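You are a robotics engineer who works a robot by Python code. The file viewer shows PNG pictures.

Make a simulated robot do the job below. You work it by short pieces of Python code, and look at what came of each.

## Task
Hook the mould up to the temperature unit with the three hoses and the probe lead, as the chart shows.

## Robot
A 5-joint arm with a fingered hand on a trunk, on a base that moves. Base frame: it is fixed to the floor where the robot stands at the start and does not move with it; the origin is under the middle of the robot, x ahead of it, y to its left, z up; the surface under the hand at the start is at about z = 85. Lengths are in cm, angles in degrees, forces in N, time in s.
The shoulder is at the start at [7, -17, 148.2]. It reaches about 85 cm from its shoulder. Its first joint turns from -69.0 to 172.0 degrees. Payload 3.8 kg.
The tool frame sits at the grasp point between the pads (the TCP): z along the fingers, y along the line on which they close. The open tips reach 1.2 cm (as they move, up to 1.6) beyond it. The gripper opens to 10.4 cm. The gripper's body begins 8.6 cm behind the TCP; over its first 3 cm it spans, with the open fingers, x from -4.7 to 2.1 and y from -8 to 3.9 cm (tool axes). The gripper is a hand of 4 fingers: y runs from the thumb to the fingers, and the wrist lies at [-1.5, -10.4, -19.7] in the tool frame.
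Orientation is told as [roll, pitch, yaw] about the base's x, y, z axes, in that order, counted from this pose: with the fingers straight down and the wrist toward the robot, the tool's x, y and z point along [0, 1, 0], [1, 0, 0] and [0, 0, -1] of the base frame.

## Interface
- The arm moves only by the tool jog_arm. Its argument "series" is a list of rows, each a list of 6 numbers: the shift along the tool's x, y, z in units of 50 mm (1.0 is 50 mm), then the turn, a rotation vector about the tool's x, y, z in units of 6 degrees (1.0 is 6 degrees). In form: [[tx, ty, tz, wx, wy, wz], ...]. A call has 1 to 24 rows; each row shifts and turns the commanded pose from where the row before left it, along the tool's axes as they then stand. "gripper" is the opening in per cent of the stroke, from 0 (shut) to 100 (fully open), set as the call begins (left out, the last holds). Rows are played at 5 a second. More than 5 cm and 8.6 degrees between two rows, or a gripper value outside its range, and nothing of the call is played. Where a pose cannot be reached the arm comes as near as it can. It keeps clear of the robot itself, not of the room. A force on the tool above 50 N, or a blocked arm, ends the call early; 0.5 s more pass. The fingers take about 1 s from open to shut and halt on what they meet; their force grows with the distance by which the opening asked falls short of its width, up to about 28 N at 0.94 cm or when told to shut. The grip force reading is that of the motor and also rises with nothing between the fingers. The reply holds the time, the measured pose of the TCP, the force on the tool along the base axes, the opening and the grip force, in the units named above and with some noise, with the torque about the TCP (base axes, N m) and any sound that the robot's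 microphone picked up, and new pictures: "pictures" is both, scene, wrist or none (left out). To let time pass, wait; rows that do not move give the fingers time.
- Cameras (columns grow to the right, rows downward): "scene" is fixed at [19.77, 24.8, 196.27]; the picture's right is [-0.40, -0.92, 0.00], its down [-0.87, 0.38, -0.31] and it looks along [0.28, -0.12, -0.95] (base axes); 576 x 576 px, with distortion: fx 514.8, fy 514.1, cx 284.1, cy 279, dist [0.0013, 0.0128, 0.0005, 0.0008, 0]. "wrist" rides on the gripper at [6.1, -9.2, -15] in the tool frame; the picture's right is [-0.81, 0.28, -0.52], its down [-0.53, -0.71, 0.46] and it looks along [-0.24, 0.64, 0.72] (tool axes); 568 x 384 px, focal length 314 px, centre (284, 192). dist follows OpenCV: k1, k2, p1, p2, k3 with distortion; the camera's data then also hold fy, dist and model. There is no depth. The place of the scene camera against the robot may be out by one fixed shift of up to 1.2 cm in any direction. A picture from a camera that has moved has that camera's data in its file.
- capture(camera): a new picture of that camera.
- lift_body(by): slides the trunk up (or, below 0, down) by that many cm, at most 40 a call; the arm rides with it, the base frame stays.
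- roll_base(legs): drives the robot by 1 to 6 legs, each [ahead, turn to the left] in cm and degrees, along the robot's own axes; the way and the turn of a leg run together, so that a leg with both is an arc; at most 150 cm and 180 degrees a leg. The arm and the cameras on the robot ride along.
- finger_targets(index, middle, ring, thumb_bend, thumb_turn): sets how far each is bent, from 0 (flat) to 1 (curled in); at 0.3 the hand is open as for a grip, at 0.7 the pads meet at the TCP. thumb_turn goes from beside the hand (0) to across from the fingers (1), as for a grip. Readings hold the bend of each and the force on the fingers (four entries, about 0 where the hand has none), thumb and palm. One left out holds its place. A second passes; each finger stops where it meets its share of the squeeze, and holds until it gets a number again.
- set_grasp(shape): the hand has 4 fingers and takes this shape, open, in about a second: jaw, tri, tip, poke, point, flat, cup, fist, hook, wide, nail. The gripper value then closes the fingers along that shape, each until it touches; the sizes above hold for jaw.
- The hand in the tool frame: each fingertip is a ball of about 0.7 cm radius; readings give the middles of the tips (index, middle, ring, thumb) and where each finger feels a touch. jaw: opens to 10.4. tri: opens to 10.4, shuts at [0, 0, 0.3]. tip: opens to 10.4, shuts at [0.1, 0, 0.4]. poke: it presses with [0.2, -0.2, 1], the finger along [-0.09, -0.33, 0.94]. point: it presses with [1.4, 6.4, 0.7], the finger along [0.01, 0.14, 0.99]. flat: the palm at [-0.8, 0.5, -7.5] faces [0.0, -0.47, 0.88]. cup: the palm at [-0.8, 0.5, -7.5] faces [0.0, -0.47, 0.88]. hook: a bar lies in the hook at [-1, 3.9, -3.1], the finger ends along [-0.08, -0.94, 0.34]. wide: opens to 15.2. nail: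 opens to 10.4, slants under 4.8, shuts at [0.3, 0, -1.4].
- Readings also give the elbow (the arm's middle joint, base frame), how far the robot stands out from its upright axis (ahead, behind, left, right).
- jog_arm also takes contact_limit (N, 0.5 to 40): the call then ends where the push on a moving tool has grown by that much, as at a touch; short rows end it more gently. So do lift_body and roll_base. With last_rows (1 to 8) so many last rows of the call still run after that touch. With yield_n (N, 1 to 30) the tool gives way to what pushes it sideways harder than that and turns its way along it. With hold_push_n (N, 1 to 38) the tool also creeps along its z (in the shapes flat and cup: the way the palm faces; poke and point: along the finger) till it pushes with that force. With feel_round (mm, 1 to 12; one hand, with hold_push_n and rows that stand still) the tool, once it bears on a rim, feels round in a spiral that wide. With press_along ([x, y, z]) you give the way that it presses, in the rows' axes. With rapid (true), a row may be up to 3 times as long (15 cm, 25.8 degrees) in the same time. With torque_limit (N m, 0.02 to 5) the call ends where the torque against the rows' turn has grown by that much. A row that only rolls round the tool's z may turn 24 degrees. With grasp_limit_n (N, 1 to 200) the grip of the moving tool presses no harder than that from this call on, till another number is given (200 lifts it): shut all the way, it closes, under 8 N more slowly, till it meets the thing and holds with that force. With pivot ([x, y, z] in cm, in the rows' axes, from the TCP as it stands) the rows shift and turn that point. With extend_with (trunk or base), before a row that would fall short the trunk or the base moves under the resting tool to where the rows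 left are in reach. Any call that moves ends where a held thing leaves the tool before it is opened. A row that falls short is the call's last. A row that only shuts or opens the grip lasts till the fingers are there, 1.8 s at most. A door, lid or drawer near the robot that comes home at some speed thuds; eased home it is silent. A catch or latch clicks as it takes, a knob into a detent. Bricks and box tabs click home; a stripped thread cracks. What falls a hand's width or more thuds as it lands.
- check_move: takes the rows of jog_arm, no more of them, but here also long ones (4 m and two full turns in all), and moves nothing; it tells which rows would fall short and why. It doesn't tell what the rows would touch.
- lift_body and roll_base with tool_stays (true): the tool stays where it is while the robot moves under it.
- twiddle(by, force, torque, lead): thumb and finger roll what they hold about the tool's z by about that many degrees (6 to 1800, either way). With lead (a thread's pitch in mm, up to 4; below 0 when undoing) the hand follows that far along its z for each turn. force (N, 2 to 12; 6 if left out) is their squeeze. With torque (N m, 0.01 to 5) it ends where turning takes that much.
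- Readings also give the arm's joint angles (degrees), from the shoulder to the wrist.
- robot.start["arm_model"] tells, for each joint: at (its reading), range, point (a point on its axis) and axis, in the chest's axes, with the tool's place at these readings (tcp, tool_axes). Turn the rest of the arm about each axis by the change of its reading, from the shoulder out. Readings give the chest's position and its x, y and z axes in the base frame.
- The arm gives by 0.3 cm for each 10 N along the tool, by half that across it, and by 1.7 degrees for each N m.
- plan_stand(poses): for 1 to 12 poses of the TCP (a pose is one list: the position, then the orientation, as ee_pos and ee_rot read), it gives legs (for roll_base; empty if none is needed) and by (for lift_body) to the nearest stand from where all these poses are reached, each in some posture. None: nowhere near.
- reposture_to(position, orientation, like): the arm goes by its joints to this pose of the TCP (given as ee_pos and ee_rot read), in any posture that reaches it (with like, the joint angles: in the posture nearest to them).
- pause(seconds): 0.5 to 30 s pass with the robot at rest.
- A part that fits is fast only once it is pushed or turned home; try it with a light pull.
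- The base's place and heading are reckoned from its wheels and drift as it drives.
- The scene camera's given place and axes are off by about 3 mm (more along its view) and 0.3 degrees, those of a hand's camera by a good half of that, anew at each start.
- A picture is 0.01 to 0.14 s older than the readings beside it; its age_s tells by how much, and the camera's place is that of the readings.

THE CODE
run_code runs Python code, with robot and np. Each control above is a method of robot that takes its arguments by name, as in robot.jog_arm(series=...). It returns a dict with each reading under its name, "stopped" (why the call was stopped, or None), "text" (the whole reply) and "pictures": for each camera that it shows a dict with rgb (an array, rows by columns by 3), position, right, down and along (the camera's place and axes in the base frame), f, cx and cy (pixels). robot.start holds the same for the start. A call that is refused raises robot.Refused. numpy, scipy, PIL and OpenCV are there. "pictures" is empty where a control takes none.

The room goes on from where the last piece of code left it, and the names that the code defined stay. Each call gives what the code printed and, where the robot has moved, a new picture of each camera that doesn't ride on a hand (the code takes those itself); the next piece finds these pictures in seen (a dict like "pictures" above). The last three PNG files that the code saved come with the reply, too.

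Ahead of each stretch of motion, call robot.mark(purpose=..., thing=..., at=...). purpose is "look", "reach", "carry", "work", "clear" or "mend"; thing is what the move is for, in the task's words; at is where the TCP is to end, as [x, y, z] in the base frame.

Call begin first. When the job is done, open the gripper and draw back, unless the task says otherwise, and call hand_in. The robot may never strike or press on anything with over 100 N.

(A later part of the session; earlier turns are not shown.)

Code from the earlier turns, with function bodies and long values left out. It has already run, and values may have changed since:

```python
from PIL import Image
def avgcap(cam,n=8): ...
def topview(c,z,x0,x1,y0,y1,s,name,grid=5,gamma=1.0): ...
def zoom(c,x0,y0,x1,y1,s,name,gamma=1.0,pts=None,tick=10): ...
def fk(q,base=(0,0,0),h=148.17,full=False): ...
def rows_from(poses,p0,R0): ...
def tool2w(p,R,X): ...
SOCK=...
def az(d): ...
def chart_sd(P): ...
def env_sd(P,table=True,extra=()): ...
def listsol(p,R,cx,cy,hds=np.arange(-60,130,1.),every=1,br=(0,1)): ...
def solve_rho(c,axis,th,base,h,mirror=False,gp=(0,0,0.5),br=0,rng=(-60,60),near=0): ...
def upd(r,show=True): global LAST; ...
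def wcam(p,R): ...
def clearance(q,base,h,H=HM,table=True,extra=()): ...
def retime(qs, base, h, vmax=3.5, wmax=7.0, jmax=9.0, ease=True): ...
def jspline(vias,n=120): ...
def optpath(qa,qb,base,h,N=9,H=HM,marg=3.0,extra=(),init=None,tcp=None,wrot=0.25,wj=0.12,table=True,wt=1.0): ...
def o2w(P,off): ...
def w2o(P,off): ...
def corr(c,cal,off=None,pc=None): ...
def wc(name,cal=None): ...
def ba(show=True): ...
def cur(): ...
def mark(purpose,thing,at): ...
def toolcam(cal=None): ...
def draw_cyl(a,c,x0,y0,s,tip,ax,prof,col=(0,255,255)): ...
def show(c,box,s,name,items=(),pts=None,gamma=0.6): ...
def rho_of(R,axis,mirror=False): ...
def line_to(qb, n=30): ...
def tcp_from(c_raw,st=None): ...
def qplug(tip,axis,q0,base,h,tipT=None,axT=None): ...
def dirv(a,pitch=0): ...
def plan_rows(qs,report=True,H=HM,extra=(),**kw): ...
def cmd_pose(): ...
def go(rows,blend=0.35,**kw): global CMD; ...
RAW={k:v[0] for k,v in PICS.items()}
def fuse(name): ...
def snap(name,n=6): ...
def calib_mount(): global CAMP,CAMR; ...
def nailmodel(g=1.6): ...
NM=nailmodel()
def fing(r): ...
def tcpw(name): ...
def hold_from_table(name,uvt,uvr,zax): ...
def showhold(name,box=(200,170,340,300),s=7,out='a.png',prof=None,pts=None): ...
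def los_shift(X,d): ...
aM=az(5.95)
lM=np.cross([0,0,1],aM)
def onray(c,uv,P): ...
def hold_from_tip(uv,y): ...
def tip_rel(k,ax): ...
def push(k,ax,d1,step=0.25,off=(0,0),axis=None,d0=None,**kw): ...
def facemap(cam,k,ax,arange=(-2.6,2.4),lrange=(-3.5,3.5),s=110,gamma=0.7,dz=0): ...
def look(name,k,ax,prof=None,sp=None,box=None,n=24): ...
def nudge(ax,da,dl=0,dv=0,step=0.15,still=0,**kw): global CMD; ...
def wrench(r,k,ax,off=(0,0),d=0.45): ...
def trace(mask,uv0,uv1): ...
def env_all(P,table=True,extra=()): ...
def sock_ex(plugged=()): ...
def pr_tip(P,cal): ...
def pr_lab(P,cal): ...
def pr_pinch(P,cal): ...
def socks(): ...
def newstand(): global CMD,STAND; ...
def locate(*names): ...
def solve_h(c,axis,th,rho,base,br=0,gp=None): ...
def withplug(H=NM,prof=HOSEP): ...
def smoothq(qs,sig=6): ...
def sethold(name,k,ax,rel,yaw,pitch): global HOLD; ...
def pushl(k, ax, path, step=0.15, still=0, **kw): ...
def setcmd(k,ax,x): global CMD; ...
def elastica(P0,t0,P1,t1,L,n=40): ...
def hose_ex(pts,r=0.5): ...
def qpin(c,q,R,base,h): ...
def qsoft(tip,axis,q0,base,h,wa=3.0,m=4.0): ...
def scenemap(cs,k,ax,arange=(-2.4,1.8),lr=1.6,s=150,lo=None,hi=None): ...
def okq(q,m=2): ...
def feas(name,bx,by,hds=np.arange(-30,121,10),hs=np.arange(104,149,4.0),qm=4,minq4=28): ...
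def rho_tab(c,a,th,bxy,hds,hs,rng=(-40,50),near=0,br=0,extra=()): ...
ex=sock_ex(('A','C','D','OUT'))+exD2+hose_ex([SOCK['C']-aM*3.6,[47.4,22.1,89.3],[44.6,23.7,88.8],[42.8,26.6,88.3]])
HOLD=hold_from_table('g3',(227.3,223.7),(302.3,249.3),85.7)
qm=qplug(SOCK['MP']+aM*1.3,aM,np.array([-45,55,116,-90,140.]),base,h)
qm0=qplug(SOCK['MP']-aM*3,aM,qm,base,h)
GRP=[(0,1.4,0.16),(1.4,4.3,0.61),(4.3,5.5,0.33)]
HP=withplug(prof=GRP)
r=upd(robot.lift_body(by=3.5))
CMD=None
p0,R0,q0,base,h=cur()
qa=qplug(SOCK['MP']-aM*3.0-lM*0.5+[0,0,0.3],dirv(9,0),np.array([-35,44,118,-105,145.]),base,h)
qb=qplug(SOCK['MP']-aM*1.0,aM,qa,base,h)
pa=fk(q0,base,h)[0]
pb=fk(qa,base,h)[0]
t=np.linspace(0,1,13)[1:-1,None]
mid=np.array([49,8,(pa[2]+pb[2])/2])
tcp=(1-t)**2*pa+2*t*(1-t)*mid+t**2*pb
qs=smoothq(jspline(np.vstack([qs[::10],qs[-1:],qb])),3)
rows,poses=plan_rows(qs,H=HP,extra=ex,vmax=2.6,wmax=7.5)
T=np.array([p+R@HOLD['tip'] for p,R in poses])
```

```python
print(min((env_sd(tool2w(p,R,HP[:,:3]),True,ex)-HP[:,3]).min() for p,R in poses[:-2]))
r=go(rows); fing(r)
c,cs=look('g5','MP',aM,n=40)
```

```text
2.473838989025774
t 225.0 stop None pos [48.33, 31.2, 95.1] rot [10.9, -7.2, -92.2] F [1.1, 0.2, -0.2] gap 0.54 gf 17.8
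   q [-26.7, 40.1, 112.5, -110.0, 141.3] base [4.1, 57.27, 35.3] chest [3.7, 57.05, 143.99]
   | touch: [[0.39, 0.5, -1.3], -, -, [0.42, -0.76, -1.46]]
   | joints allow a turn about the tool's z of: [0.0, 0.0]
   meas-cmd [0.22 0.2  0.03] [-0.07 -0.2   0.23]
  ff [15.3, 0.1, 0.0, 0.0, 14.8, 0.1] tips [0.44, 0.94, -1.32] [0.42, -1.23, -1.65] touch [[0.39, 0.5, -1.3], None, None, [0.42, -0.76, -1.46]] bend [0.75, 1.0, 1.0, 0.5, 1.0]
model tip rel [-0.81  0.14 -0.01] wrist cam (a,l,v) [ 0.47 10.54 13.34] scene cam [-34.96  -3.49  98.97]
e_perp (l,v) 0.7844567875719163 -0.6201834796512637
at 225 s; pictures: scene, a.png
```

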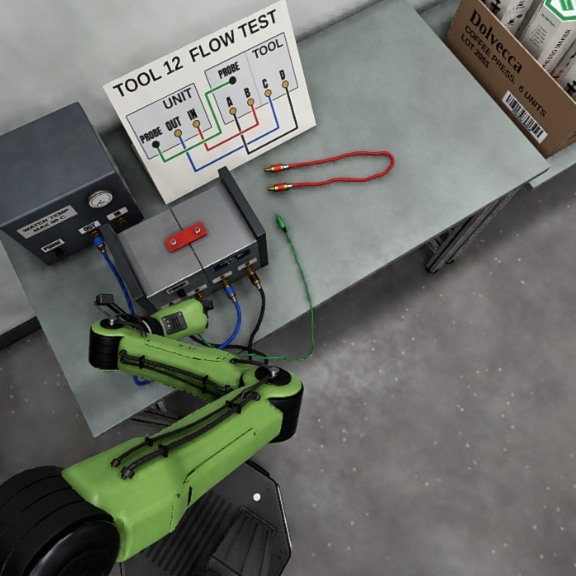

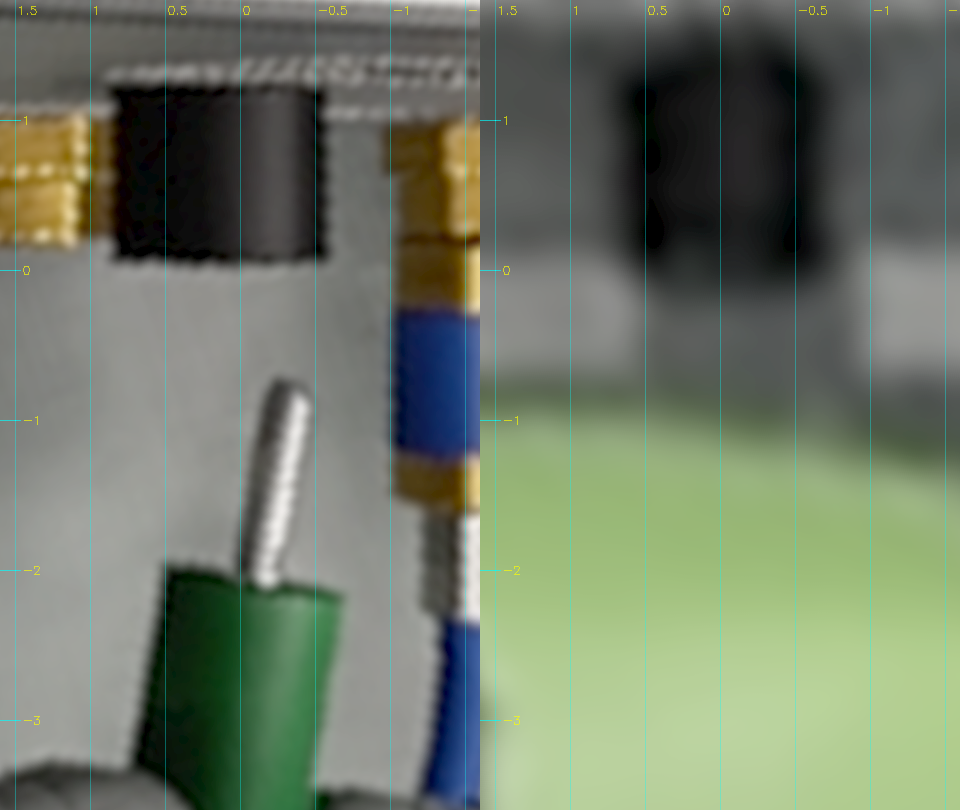

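```python
cw=avgcap('wrist',48); RAW['g5b']=cw
a=zoom(cw,215,195,315,275,10,None,0.6); b=zoom(RAW['g4'],215,195,315,275,10,None,0.6)
Image.fromarray(a).save('a.png'); Image.fromarray(b).save('b.png')
o=robot.capture(camera='wrist'); print([k for k in o if k not in ('pictures',)][:40])
```

```text
['stopped', 'text', 'taken']
at 225 s; pictures: a.png, b.png
```

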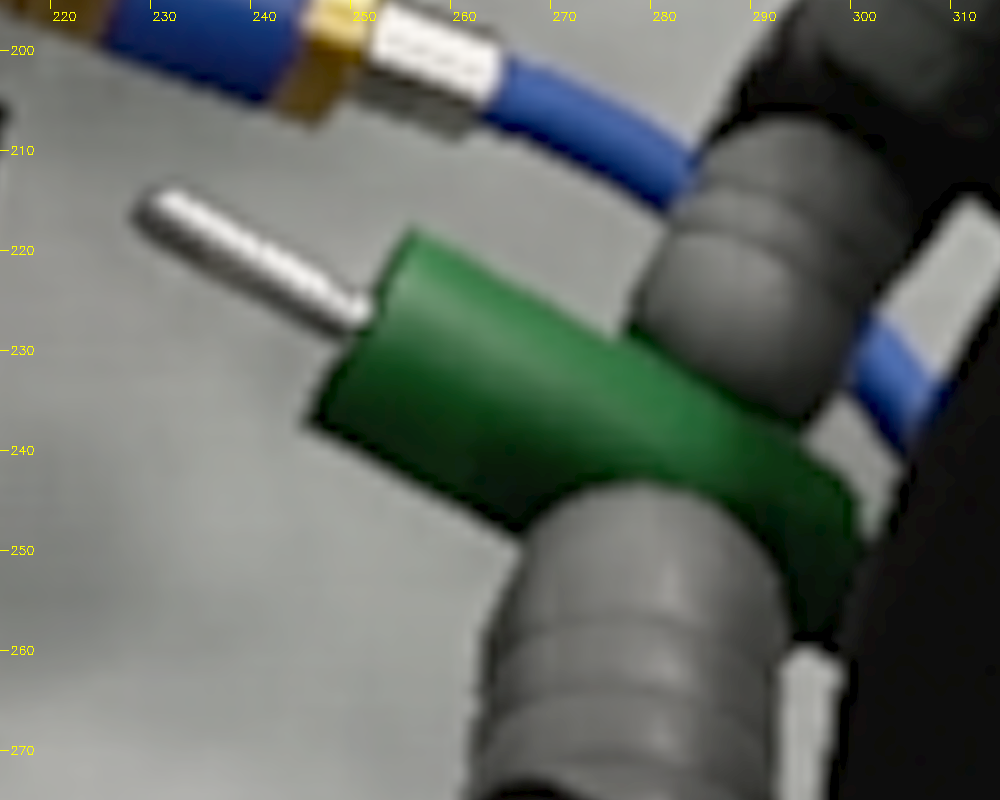

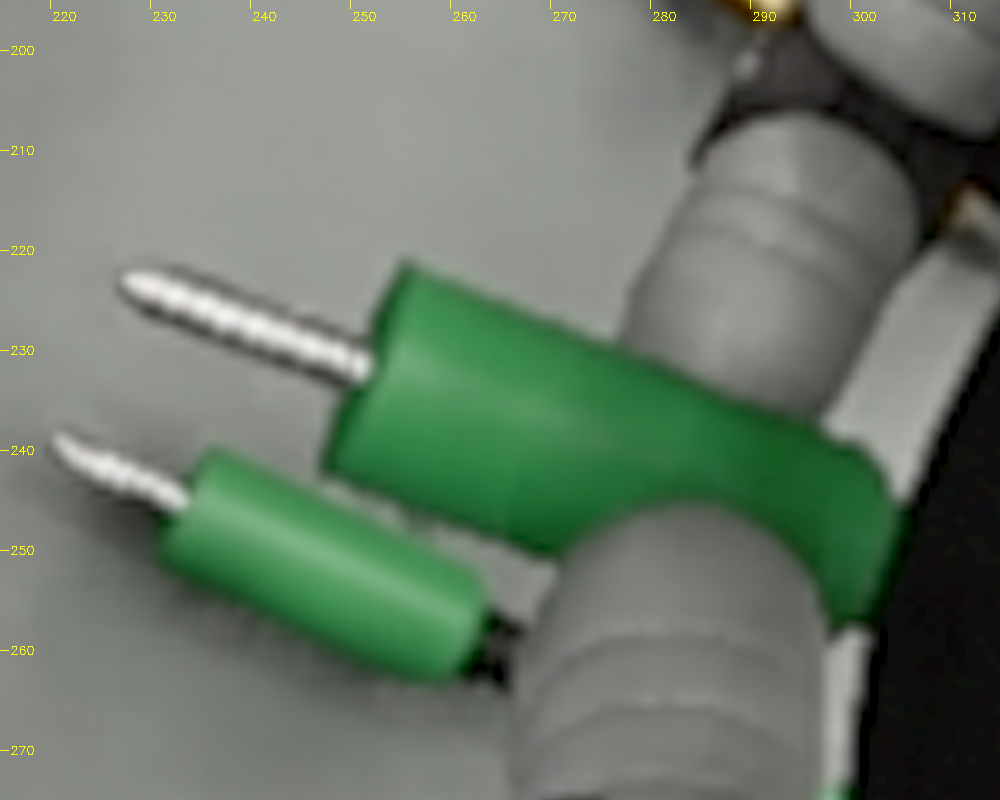

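```python
def rehold(uvt,uvr,ref,z): 
    global HOLD; HOLD=hold_from_table(ref,uvt,uvr,z); print(HOLD)
rehold((229.2,214.6),(298,252.2),'g3',85.64); showhold('g5',(215,195,315,275),8,'b.png',prof=GRP)
p0,R0,q0,base,h=cur(); t0=tip_rel('MP',aM); a0=R0@HOLD['ax']; print(t0,np.degrees(np.arctan2(a0[1],a0[0])),np.degrees(a0[2]))
def align(k,ax,tgt,n=3,**kw):
    global CMD
    p0,R0,q0,base,h=cur(); l=np.cross([0,0,1],ax); t0=tip_rel(k,ax); a0=R0@HOLD['ax']; q=q0; poses=[]
    for t in np.linspace(0,1,n+1)[1:]:
        x=t0+(np.array(tgt)-t0)*t; q=qplug(SOCK[k]+ax*x[0]+l*x[1]+[0,0,x[2]],a0+(ax-a0)*t,q,base,h); poses.append(fk(q,base,h))
    CMD=None; r=go(rows_from(poses,*cmd_pose()),**kw); fing(r); print(tip_rel(k,ax)); return r
r=align('MP',aM,(-0.45,0.07,-0.14),grasp_limit_n=17)
c,cs=look('g6','MP',aM,n=60)
```

```text
{'tip': array([ 3.79,  0.12, -0.72]), 'ax': array([0.98, 0.06, 0.18])}
[-0.71 -0.45  0.03] -5.505308398567318 1.160827216619079
t 226.6 stop None pos [48.54, 31.03, 95.08] rot [10.1, -5.9, -80.8] F [0.5, -0.2, -0.5] gap 0.57 gf 11.6
   q [-32.7, 43.9, 115.6, -101.5, 137.3] base [4.1, 57.27, 35.3] chest [3.72, 57.06, 143.99]
   | touch: [[0.42, 0.49, -1.3], -, -, [0.34, -0.81, -1.36]]
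   | joints allow a turn about the tool's z of: [0.0, 0.0]
   meas-cmd [-0.02 -0.03  0.08] [-0.07  0.27  0.18]
  ff [10.2, 0.0, 0.0, 0.0, 10.1, 0.0] tips [0.44, 0.94, -1.32] [0.36, -1.25, -1.49] touch [[0.42, 0.49, -1.3], None, None, [0.34, -0.81, -1.36]] bend [0.75, 1.0, 1.0, 0.5, 1.0]
[-0.48  0.03 -0.04]
model tip rel [-0.53  0.03 -0.08] wrist cam (a,l,v) [-1.27 10.8  13.5 ] scene cam [-34.96  -3.49  98.97]
e_perp (l,v) 0.7808702410640637 -0.6246932580239292
at 227 s; pictures: scene, b.png, a.png
```

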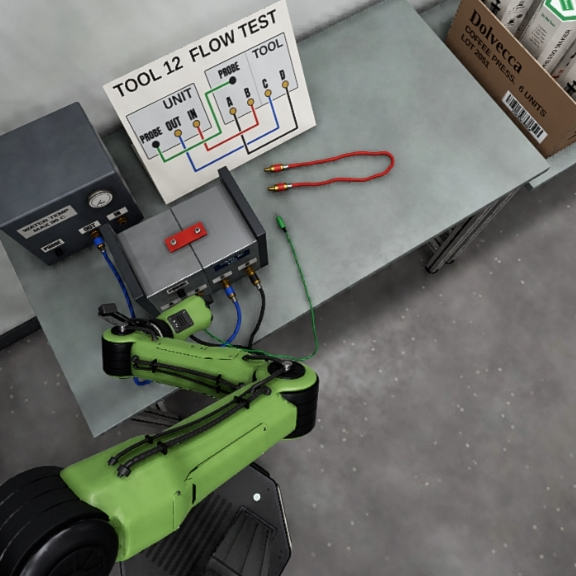

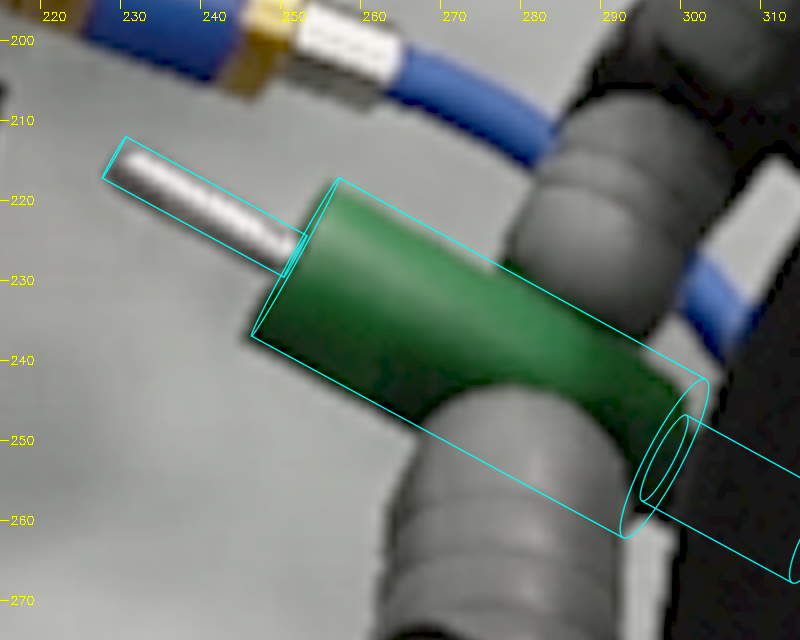

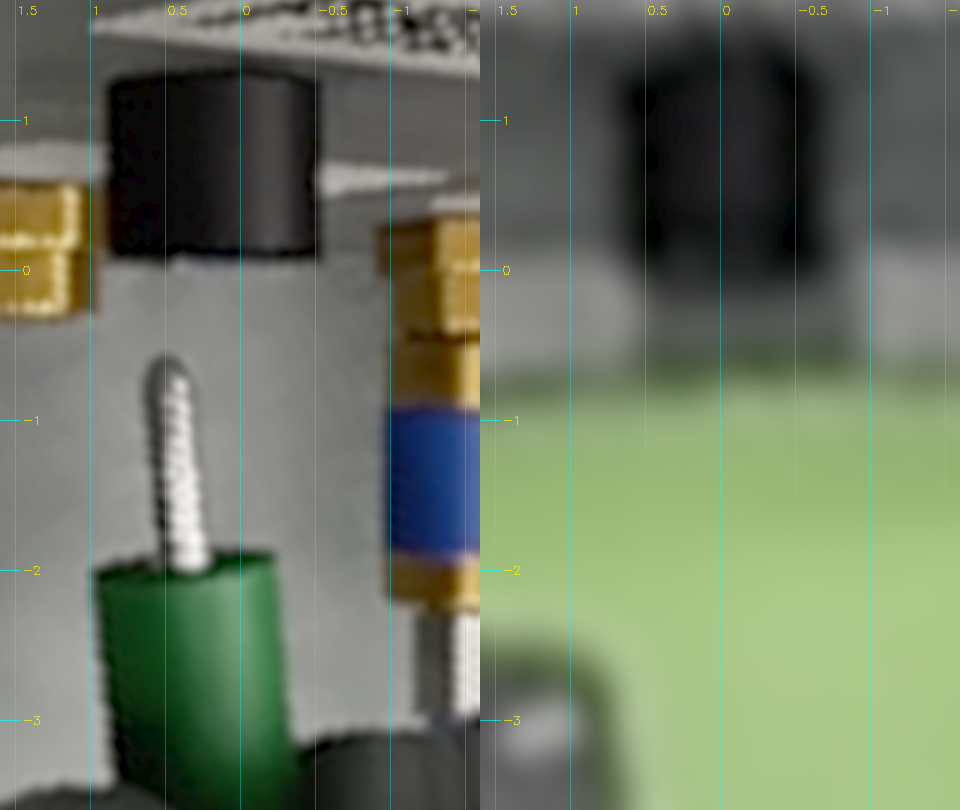

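```python
cw=avgcap('wrist',48); RAW['g6b']=cw
a=zoom(cw,215,195,315,275,10,None,0.6); Image.fromarray(a).save('a.png')
b=np.dstack([zoom(RAW[n],215,195,315,275,10,None,0.6).mean(2).astype(np.uint8) for n in ('g4','g5b','g6b')]); Image.fromarray(b).save('b.png')
```

```text
at 227 s; pictures: a.png, b.png
```

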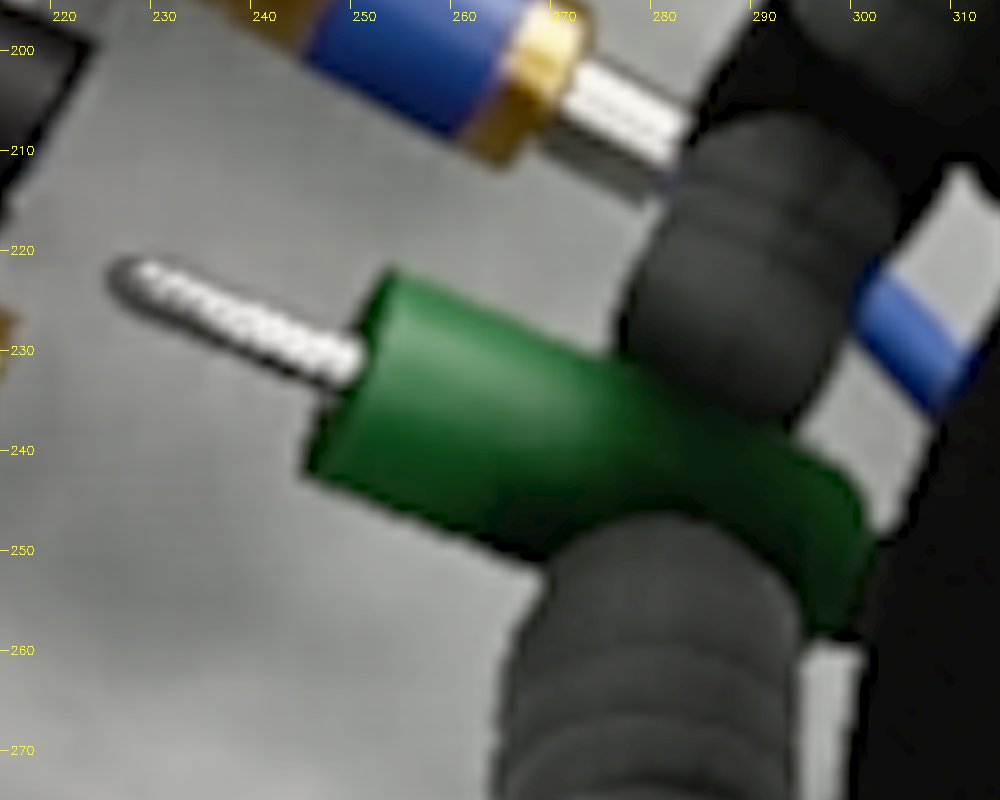

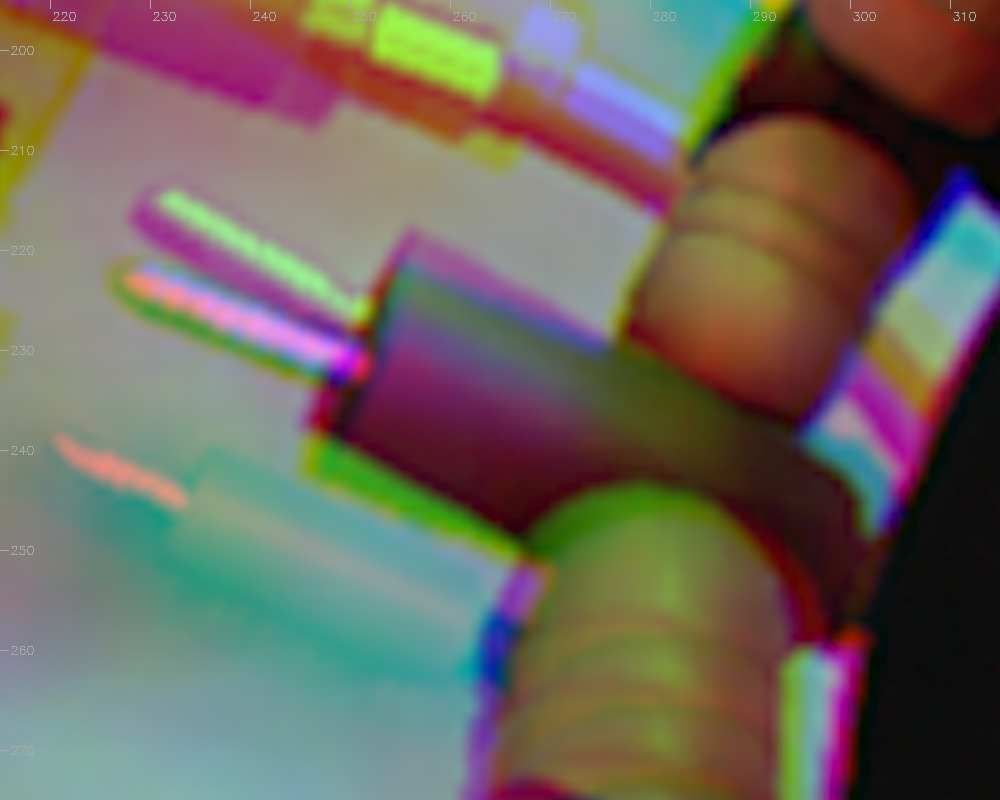

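```python
rehold((225.7,222.0),(298.8,250.3),'g3',85.66)
p0,R0,q0,base,h=cur(); t0=tip_rel('MP',aM); a0=R0@HOLD['ax']; print(t0,np.degrees(np.arctan2(a0[1],a0[0])),np.degrees(a0[2]))
r=align('MP',aM,(-0.15,0.08,-0.17))
c,cs=look('g7','MP',aM,n=60)
```

```text
{'tip': array([ 3.78, -0.41, -0.75]), 'ax': array([ 0.98, -0.09,  0.17])}
[-0.52  0.55 -0.07] 14.360684112840547 -0.5282891161222253
t 227.7 stop None pos [48.87, 31.12, 94.97] rot [10.5, -7.0, -88.9] F [0.2, 1.1, -1.3] gap 0.57 gf 10.9
   q [-27.7, 41.1, 112.5, -107.2, 139.4] base [4.1, 57.27, 35.3] chest [3.71, 57.16, 144.05]
   | touch: [[0.37, 0.5, -1.36], -, -, [0.32, -0.79, -1.38]]
   | joints allow a turn about the tool's z of: [0.0, 0.0]
   meas-cmd [0.02 0.03 0.02] [-0.1  -0.17 -0.4 ]
  ff [10.2, 0.0, 0.0, 0.1, 10.1, 0.0] tips [0.44, 0.94, -1.32] [0.36, -1.25, -1.49] touch [[0.37, 0.5, -1.36], None, None, [0.32, -0.79, -1.38]] bend [0.75, 1.0, 1.0, 0.5, 1.0]
[-0.12  0.13 -0.16]
model tip rel [-0.18  0.08 -0.19] wrist cam (a,l,v) [ 0.48 10.56 13.25] scene cam [-34.96  -3.49  98.97]
e_perp (l,v) 0.7819029097729036 -0.6234002243251654
at 228 s; pictures: scene, a.png
```

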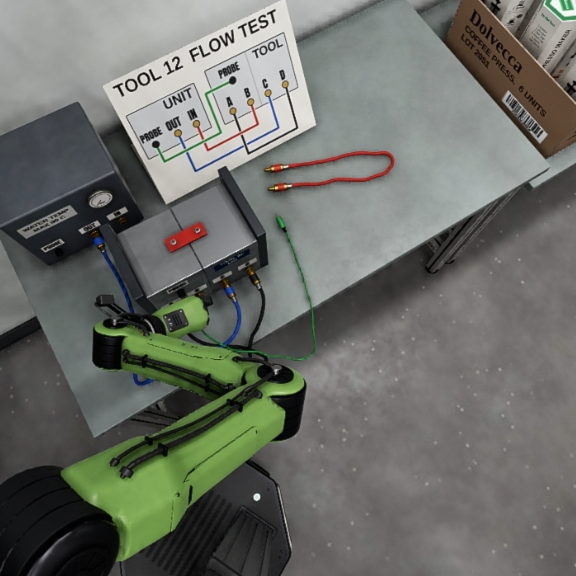

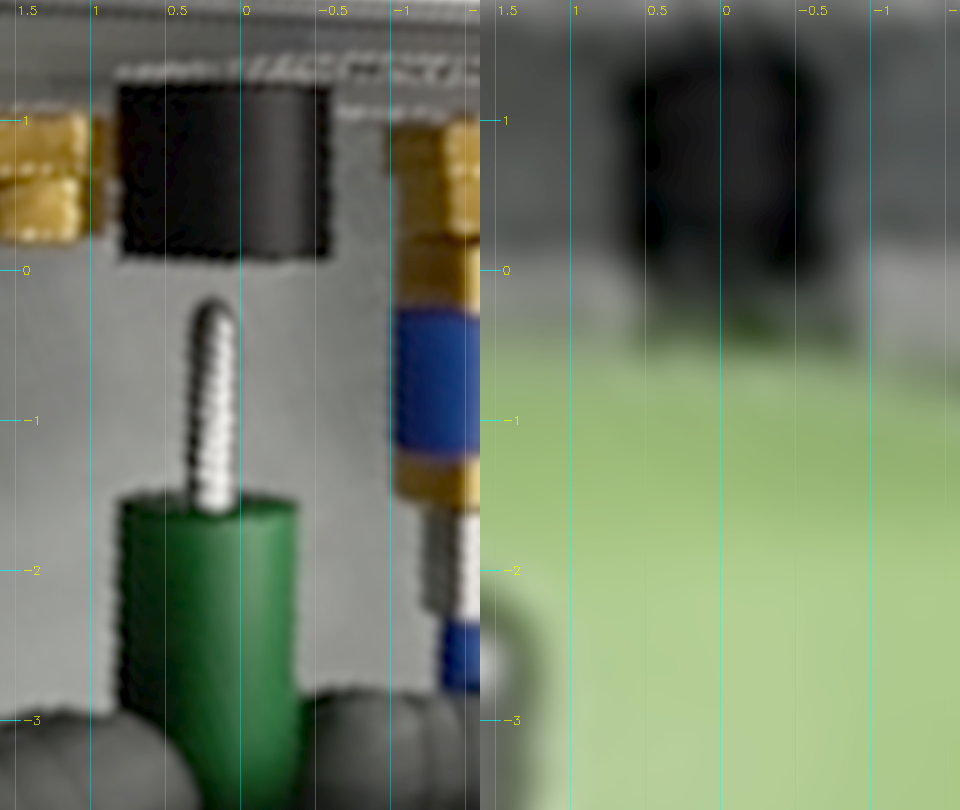

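```python
mark('work','probe plug into the mould\'s PROBE',SOCK['MP']-aM*2.0+[0,0,-1.2])
setcmd('MP',aM,(-0.15,0.08,-0.17))
r=pushl('MP',aM,[(-0.15,0.08,-0.17),(0.0,0.0,-0.12),(0.75,0.0,-0.12)],step=0.13,contact_limit=3)
c,cs=look('g8','MP',aM,n=2)
```

```text
t 229.5 stop stopped in row 6: the force on the tool changed by as much as was asked; the commanded pose now lies on the row's line, as far along as the tool got pos [49.17, 31.04, 95.0] rot [10.7, -7.1, -88.8] F [-0.4, 1.1, 1.0] gap 0.61 gf 15.9
   q [-27.3, 41.3, 112.1, -107.1, 139.2] base [4.1, 57.27, 35.3] chest [3.71, 57.08, 144.07]
   | touch: [[0.21, 0.45, -1.2], -, -, [0.29, -0.78, -1.4]]
   | joints allow a turn about the tool's z of: [0.0, 0.0]
   | stopped in row 6: the force on the tool changed by as much as was asked; the commanded pose now lies on the row's line, as far along as the tool got
   meas-cmd [-0.58 -0.06  0.  ] [ 0.12  0.01 -0.46]
  ff [15.2, 0.1, 0.0, 0.1, 15.2, 0.0] tips [0.39, 0.93, -1.35] [0.32, -1.17, -1.56] touch [[0.21, 0.45, -1.2], None, None, [0.29, -0.78, -1.4]] bend [0.75, 1.0, 1.0, 0.5, 1.0]
  tip rel [ 0.16  0.03 -0.12]
  F [-0.28  1.14  1.  ] M about hole [ 0.    0.02 -0.04]
model tip rel [ 0.14  0.02 -0.05] wrist cam (a,l,v) [ 0.75 10.56 13.34] scene cam [-34.96  -3.49  98.97]
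e_perp (l,v) 0.7840492400981467 -0.6206986298531026
at 230 s; pictures: scene, a.png
```

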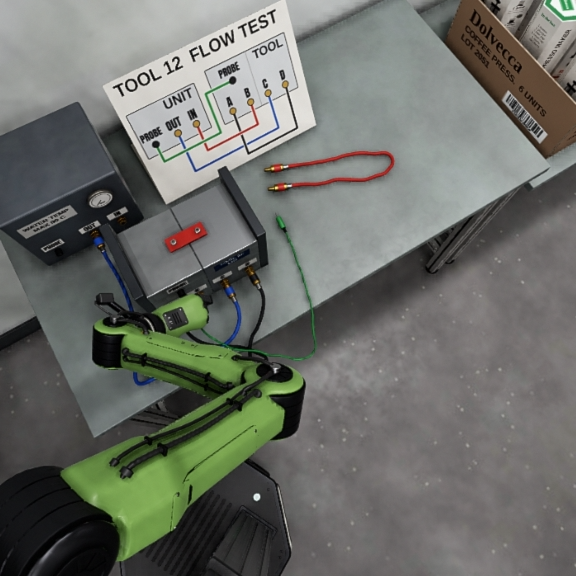

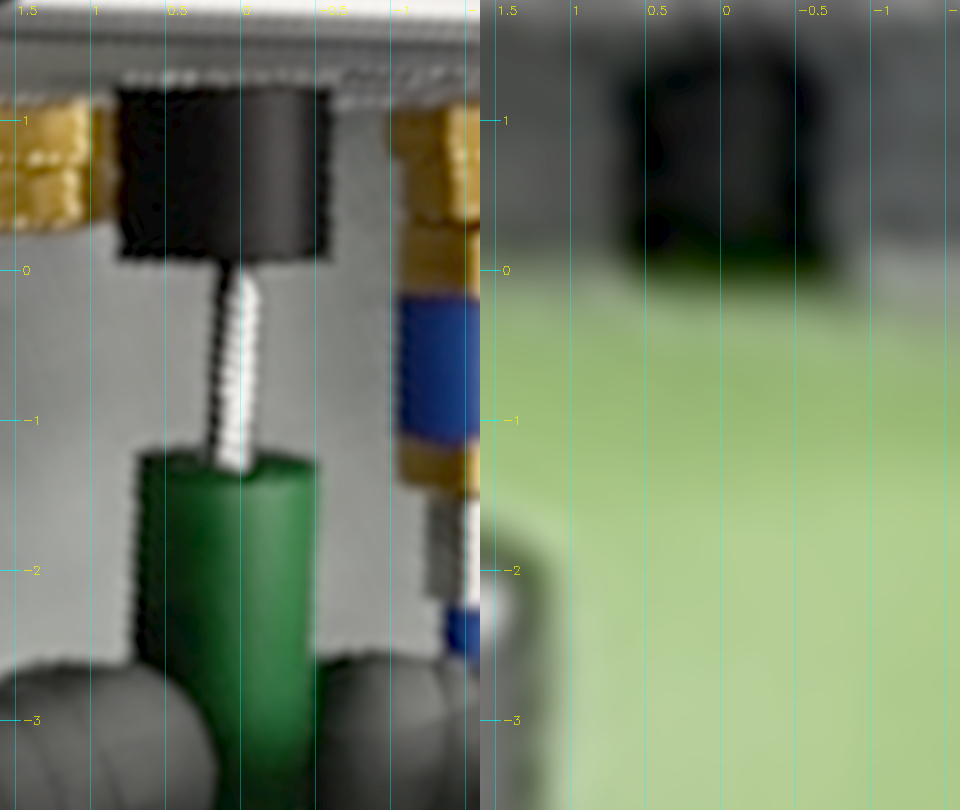

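```python
r=nudge(aM,0.22,0.04,-0.03,step=0.25,still=4); print(tip_rel('MP',aM)); wrench(r,'MP',aM,d=0.1)
c,cs=look('g9','MP',aM,n=2)
```

```text
t 231.4 stop None pos [49.58, 31.06, 94.92] rot [10.7, -7.1, -88.7] F [-1.1, 1.6, -0.4] gap 0.62 gf 16.9
   q [-26.9, 41.3, 111.8, -107.1, 138.9] base [4.1, 57.27, 35.3] chest [3.72, 57.03, 144.07]
   | mean force: [-1.54, 0.87, 0.03]
   | touch: [[0.12, 0.42, -1.19], -, -, [0.32, -0.77, -1.39]]
   | joints allow a turn about the tool's z of: [0.0, 0.0]
  ff [14.1, 0.1, 0.1, 0.0, 16.0, 0.0] tips [0.3, 0.93, -1.45] [0.29, -1.27, -1.56] touch [[0.12, 0.42, -1.19], None, None, [0.32, -0.77, -1.39]] bend [0.75, 1.0, 1.0, 0.5, 1.0]
  F(a,l,v) [-1.44  1.02  0.03] T [-0.01, 0.0, 0.08]
[ 0.57  0.01 -0.2 ]
  F [-1.44  1.02  0.03] M about hole [0.01 0.02 0.04]
model tip rel [ 0.52  0.06 -0.14] wrist cam (a,l,v) [ 1.11 10.59 13.25] scene cam [-34.96  -3.49  98.97]
e_perp (l,v) 0.7810953819594584 -0.6244117265727861
at 231 s; pictures: scene, a.png
```

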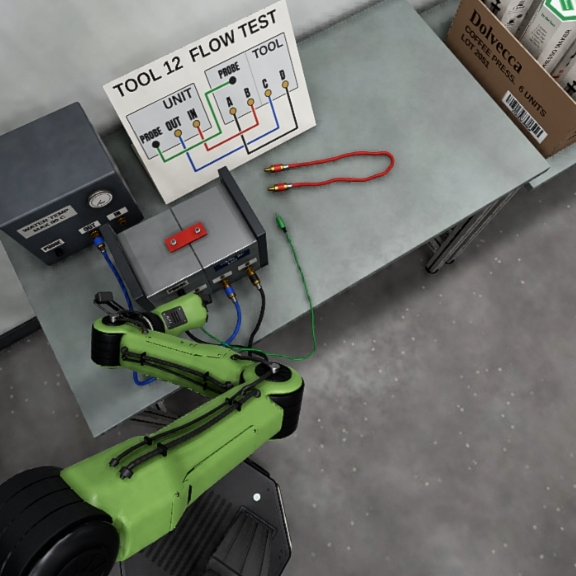

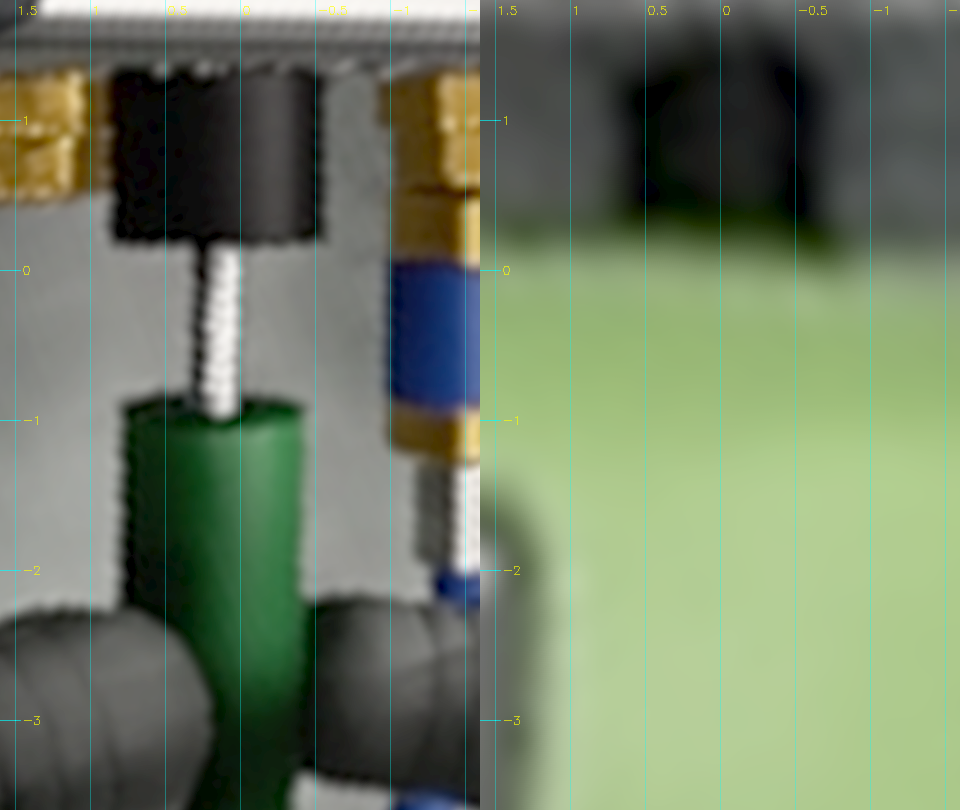

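```python
setcmd('MP',aM,(0.6,0.04,-0.16))
r=pushl('MP',aM,[(0.6,0.04,-0.16),(0.8,0.17,-0.14),(2.05,0.3,-0.12)],step=0.18,still=2,contact_limit=9)
c,cs=look('g10','MP',aM,n=2)
```

```text
t 233.8 stop stopped in row 10: the force on the tool changed by as much as was asked; the commanded pose now lies on the row's line, as far along as the tool got pos [50.08, 31.28, 95.11] rot [10.5, -7.3, -88.8] F [-3.4, 0.2, -0.5] gap 0.57 gf 17.3
   q [-25.5, 41.2, 110.9, -107.5, 137.9] base [4.1, 57.27, 35.3] chest [3.67, 57.08, 143.93]
   | touch: [[0.18, 0.56, -1.18], -, -, [0.32, -0.83, -1.24]]
   | joints allow a turn about the tool's z of: [0.0, 0.0]
   | stopped in row 10: the force on the tool changed by as much as was asked; the commanded pose now lies on the row's line, as far along as the tool got
   meas-cmd [-0.94 -0.26  0.11] [-0.54 -0.15 -0.58]
  ff [15.2, 0.0, 0.0, 0.0, 15.6, 0.1] tips [0.38, 0.94, -1.26] [0.17, -1.1, -1.46] touch [[0.18, 0.56, -1.18], None, None, [0.32, -0.83, -1.24]] bend [0.75, 1.0, 1.0, 0.5, 1.0]
  tip rel [ 1.1   0.18 -0.03]
  F [-3.36  0.55 -0.5 ] M about hole [-0.02 -0.01  0.02]
model tip rel [ 1.03  0.17 -0.04] wrist cam (a,l,v) [ 1.68 10.71 13.34] scene cam [-34.96  -3.49  98.97]
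e_perp (l,v) 0.77957401538252 -0.6263101105206387
at 234 s; pictures: scene, a.png
```

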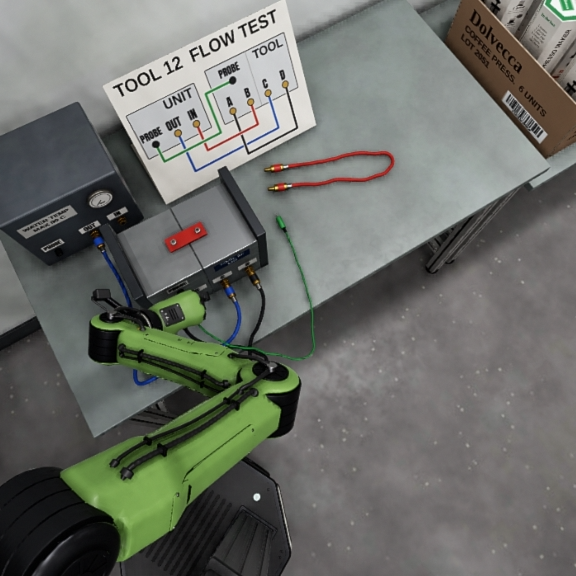

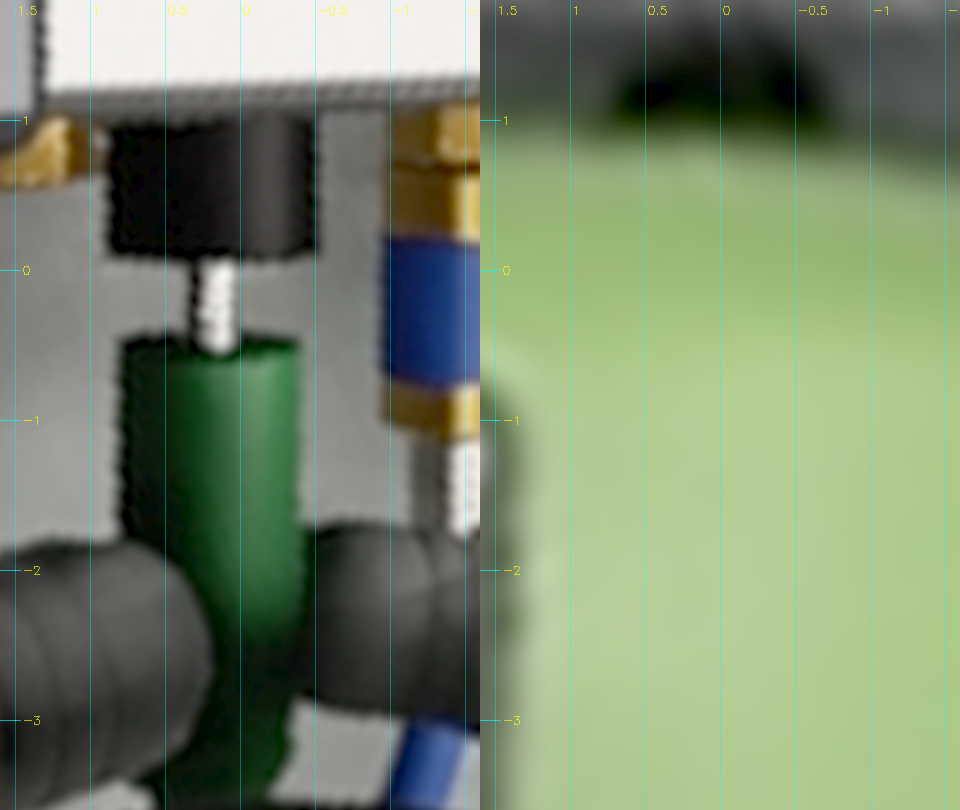

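```python
setcmd('MP',aM,(1.2,0.18,-0.1))
r=pushl('MP',aM,[(1.2,0.18,-0.1),(2.45,0.45,-0.14)],step=0.16,still=2,grasp_limit_n=28)
c,cs=look('g11','MP',aM,n=2)
```

```text
t 235.9 stop None pos [50.65, 31.47, 95.08] rot [10.5, -6.9, -89.2] F [-12.5, -3.2, 1.7] gap 0.53 gf 27.5
   q [-23.5, 40.8, 109.3, -107.6, 136.7] base [4.1, 57.27, 35.3] chest [3.34, 56.93, 144.03]
   | mean force: [-12.56, -3.79, 2.31]
   | touch: [[0.32, 0.43, -1.16], -, -, [0.16, -0.72, -1.28]]
   | joints allow a turn about the tool's z of: [0.0, 0.0]
   | heard: snap
   meas-cmd [-0.75 -0.26  0.1 ] [-0.2  -0.2  -0.11]
  ff [27.0, 0.0, 0.0, 0.1, 25.6, 0.0] tips [0.38, 0.94, -1.26] [0.13, -1.09, -1.55] touch [[0.32, 0.43, -1.16], None, None, [0.16, -0.72, -1.28]] bend [0.75, 1.0, 1.0, 0.5, 1.0]
  tip rel [ 1.68  0.27 -0.05]
  F [-12.88  -2.48   2.31] M about hole [-0.01  0.09  0.01]
model tip rel [ 1.75  0.25 -0.08] wrist cam (a,l,v) [ 2.47 10.74 13.34] scene cam [-34.96  -3.49  98.97]
e_perp (l,v) 0.7789204624920354 -0.6271227257173778
at 236 s; pictures: scene, a.png
```

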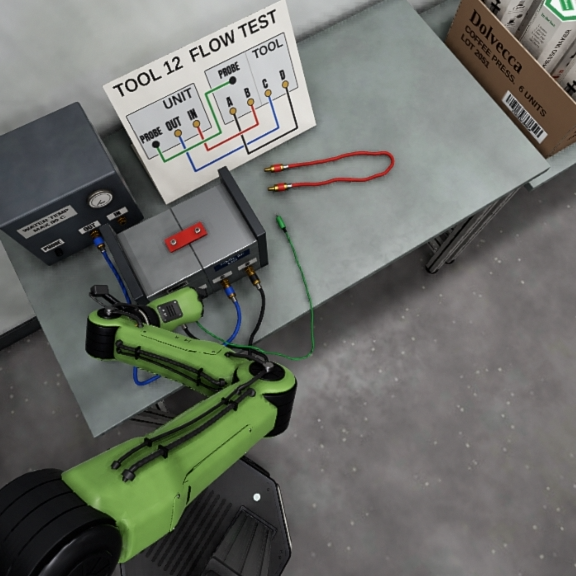

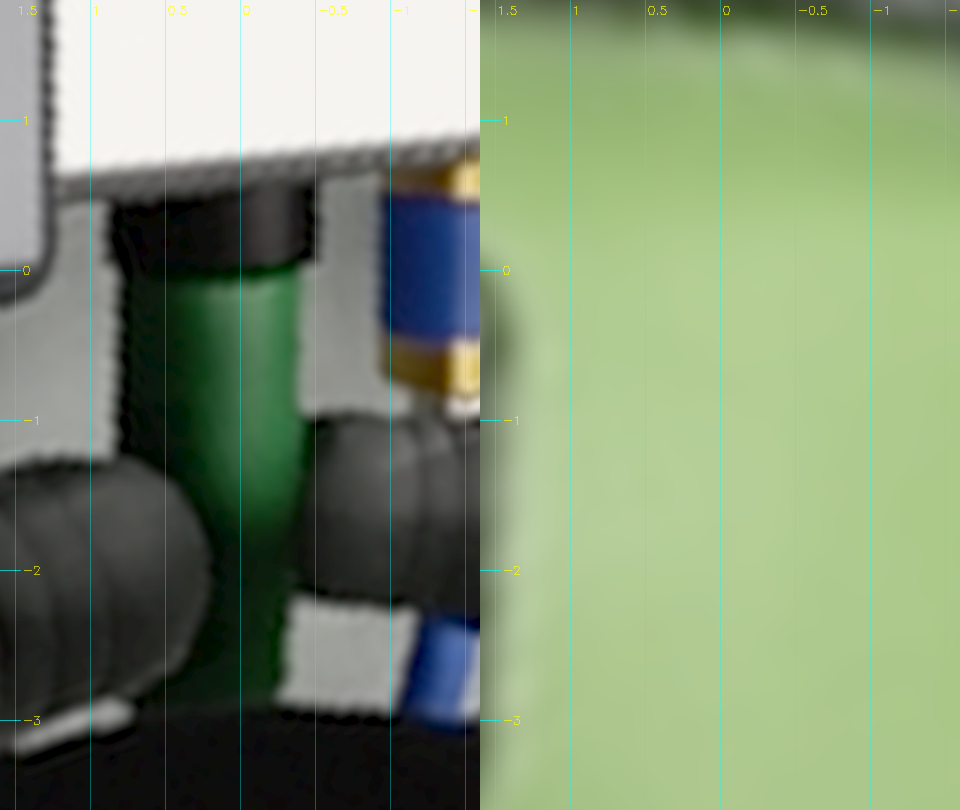

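```python
setcmd('MP',aM,(2.45,0.45,-0.14))
r=pushl('MP',aM,[(2.45,0.45,-0.14),(1.6,0.2,-0.05),(1.25,0.18,-0.05)],step=0.4,still=2)
c,cs=look('g12','MP',aM,n=40)
topview(cs,85.65,58,72,-1,15,60,'b.png',grid=1,gamma=0.8)
```

```text
t 237.5 stop None pos [50.52, 31.44, 95.14] rot [10.5, -7.1, -88.7] F [4.7, 0.6, 0.1] gap 0.52 gf 28.2
   q [-25.0, 41.2, 110.7, -107.5, 137.5] base [4.1, 57.27, 35.3] chest [3.81, 57.13, 143.97]
   | mean force: [3.7, 0.51, 0.76]
   | touch: [[0.18, 0.51, -1.16], -, -, [0.49, -0.65, -1.25]]
   | joints allow a turn about the tool's z of: [0.0, 0.0]
   meas-cmd [0.29 0.1  0.07] [-0.17 -0.15 -0.61]
  ff [27.0, 0.0, 0.0, 0.0, 27.3, 0.1] tips [0.38, 0.94, -1.26] [0.5, -1.16, -1.53] touch [[0.18, 0.51, -1.16], None, None, [0.49, -0.65, -1.25]] bend [0.75, 1.0, 1.0, 0.5, 1.0]
  tip rel [1.55 0.29 0.01]
  F [3.73 0.13 0.76] M about hole [-0.05  0.04  0.11]
model tip rel [ 1.54  0.28 -0.02] wrist cam (a,l,v) [ 2.15 10.8  13.38] scene cam [-34.96  -3.49  98.97]
e_perp (l,v) 0.7782293172420274 -0.6279801985612347
at 238 s; pictures: scene, a.png, b.png
```

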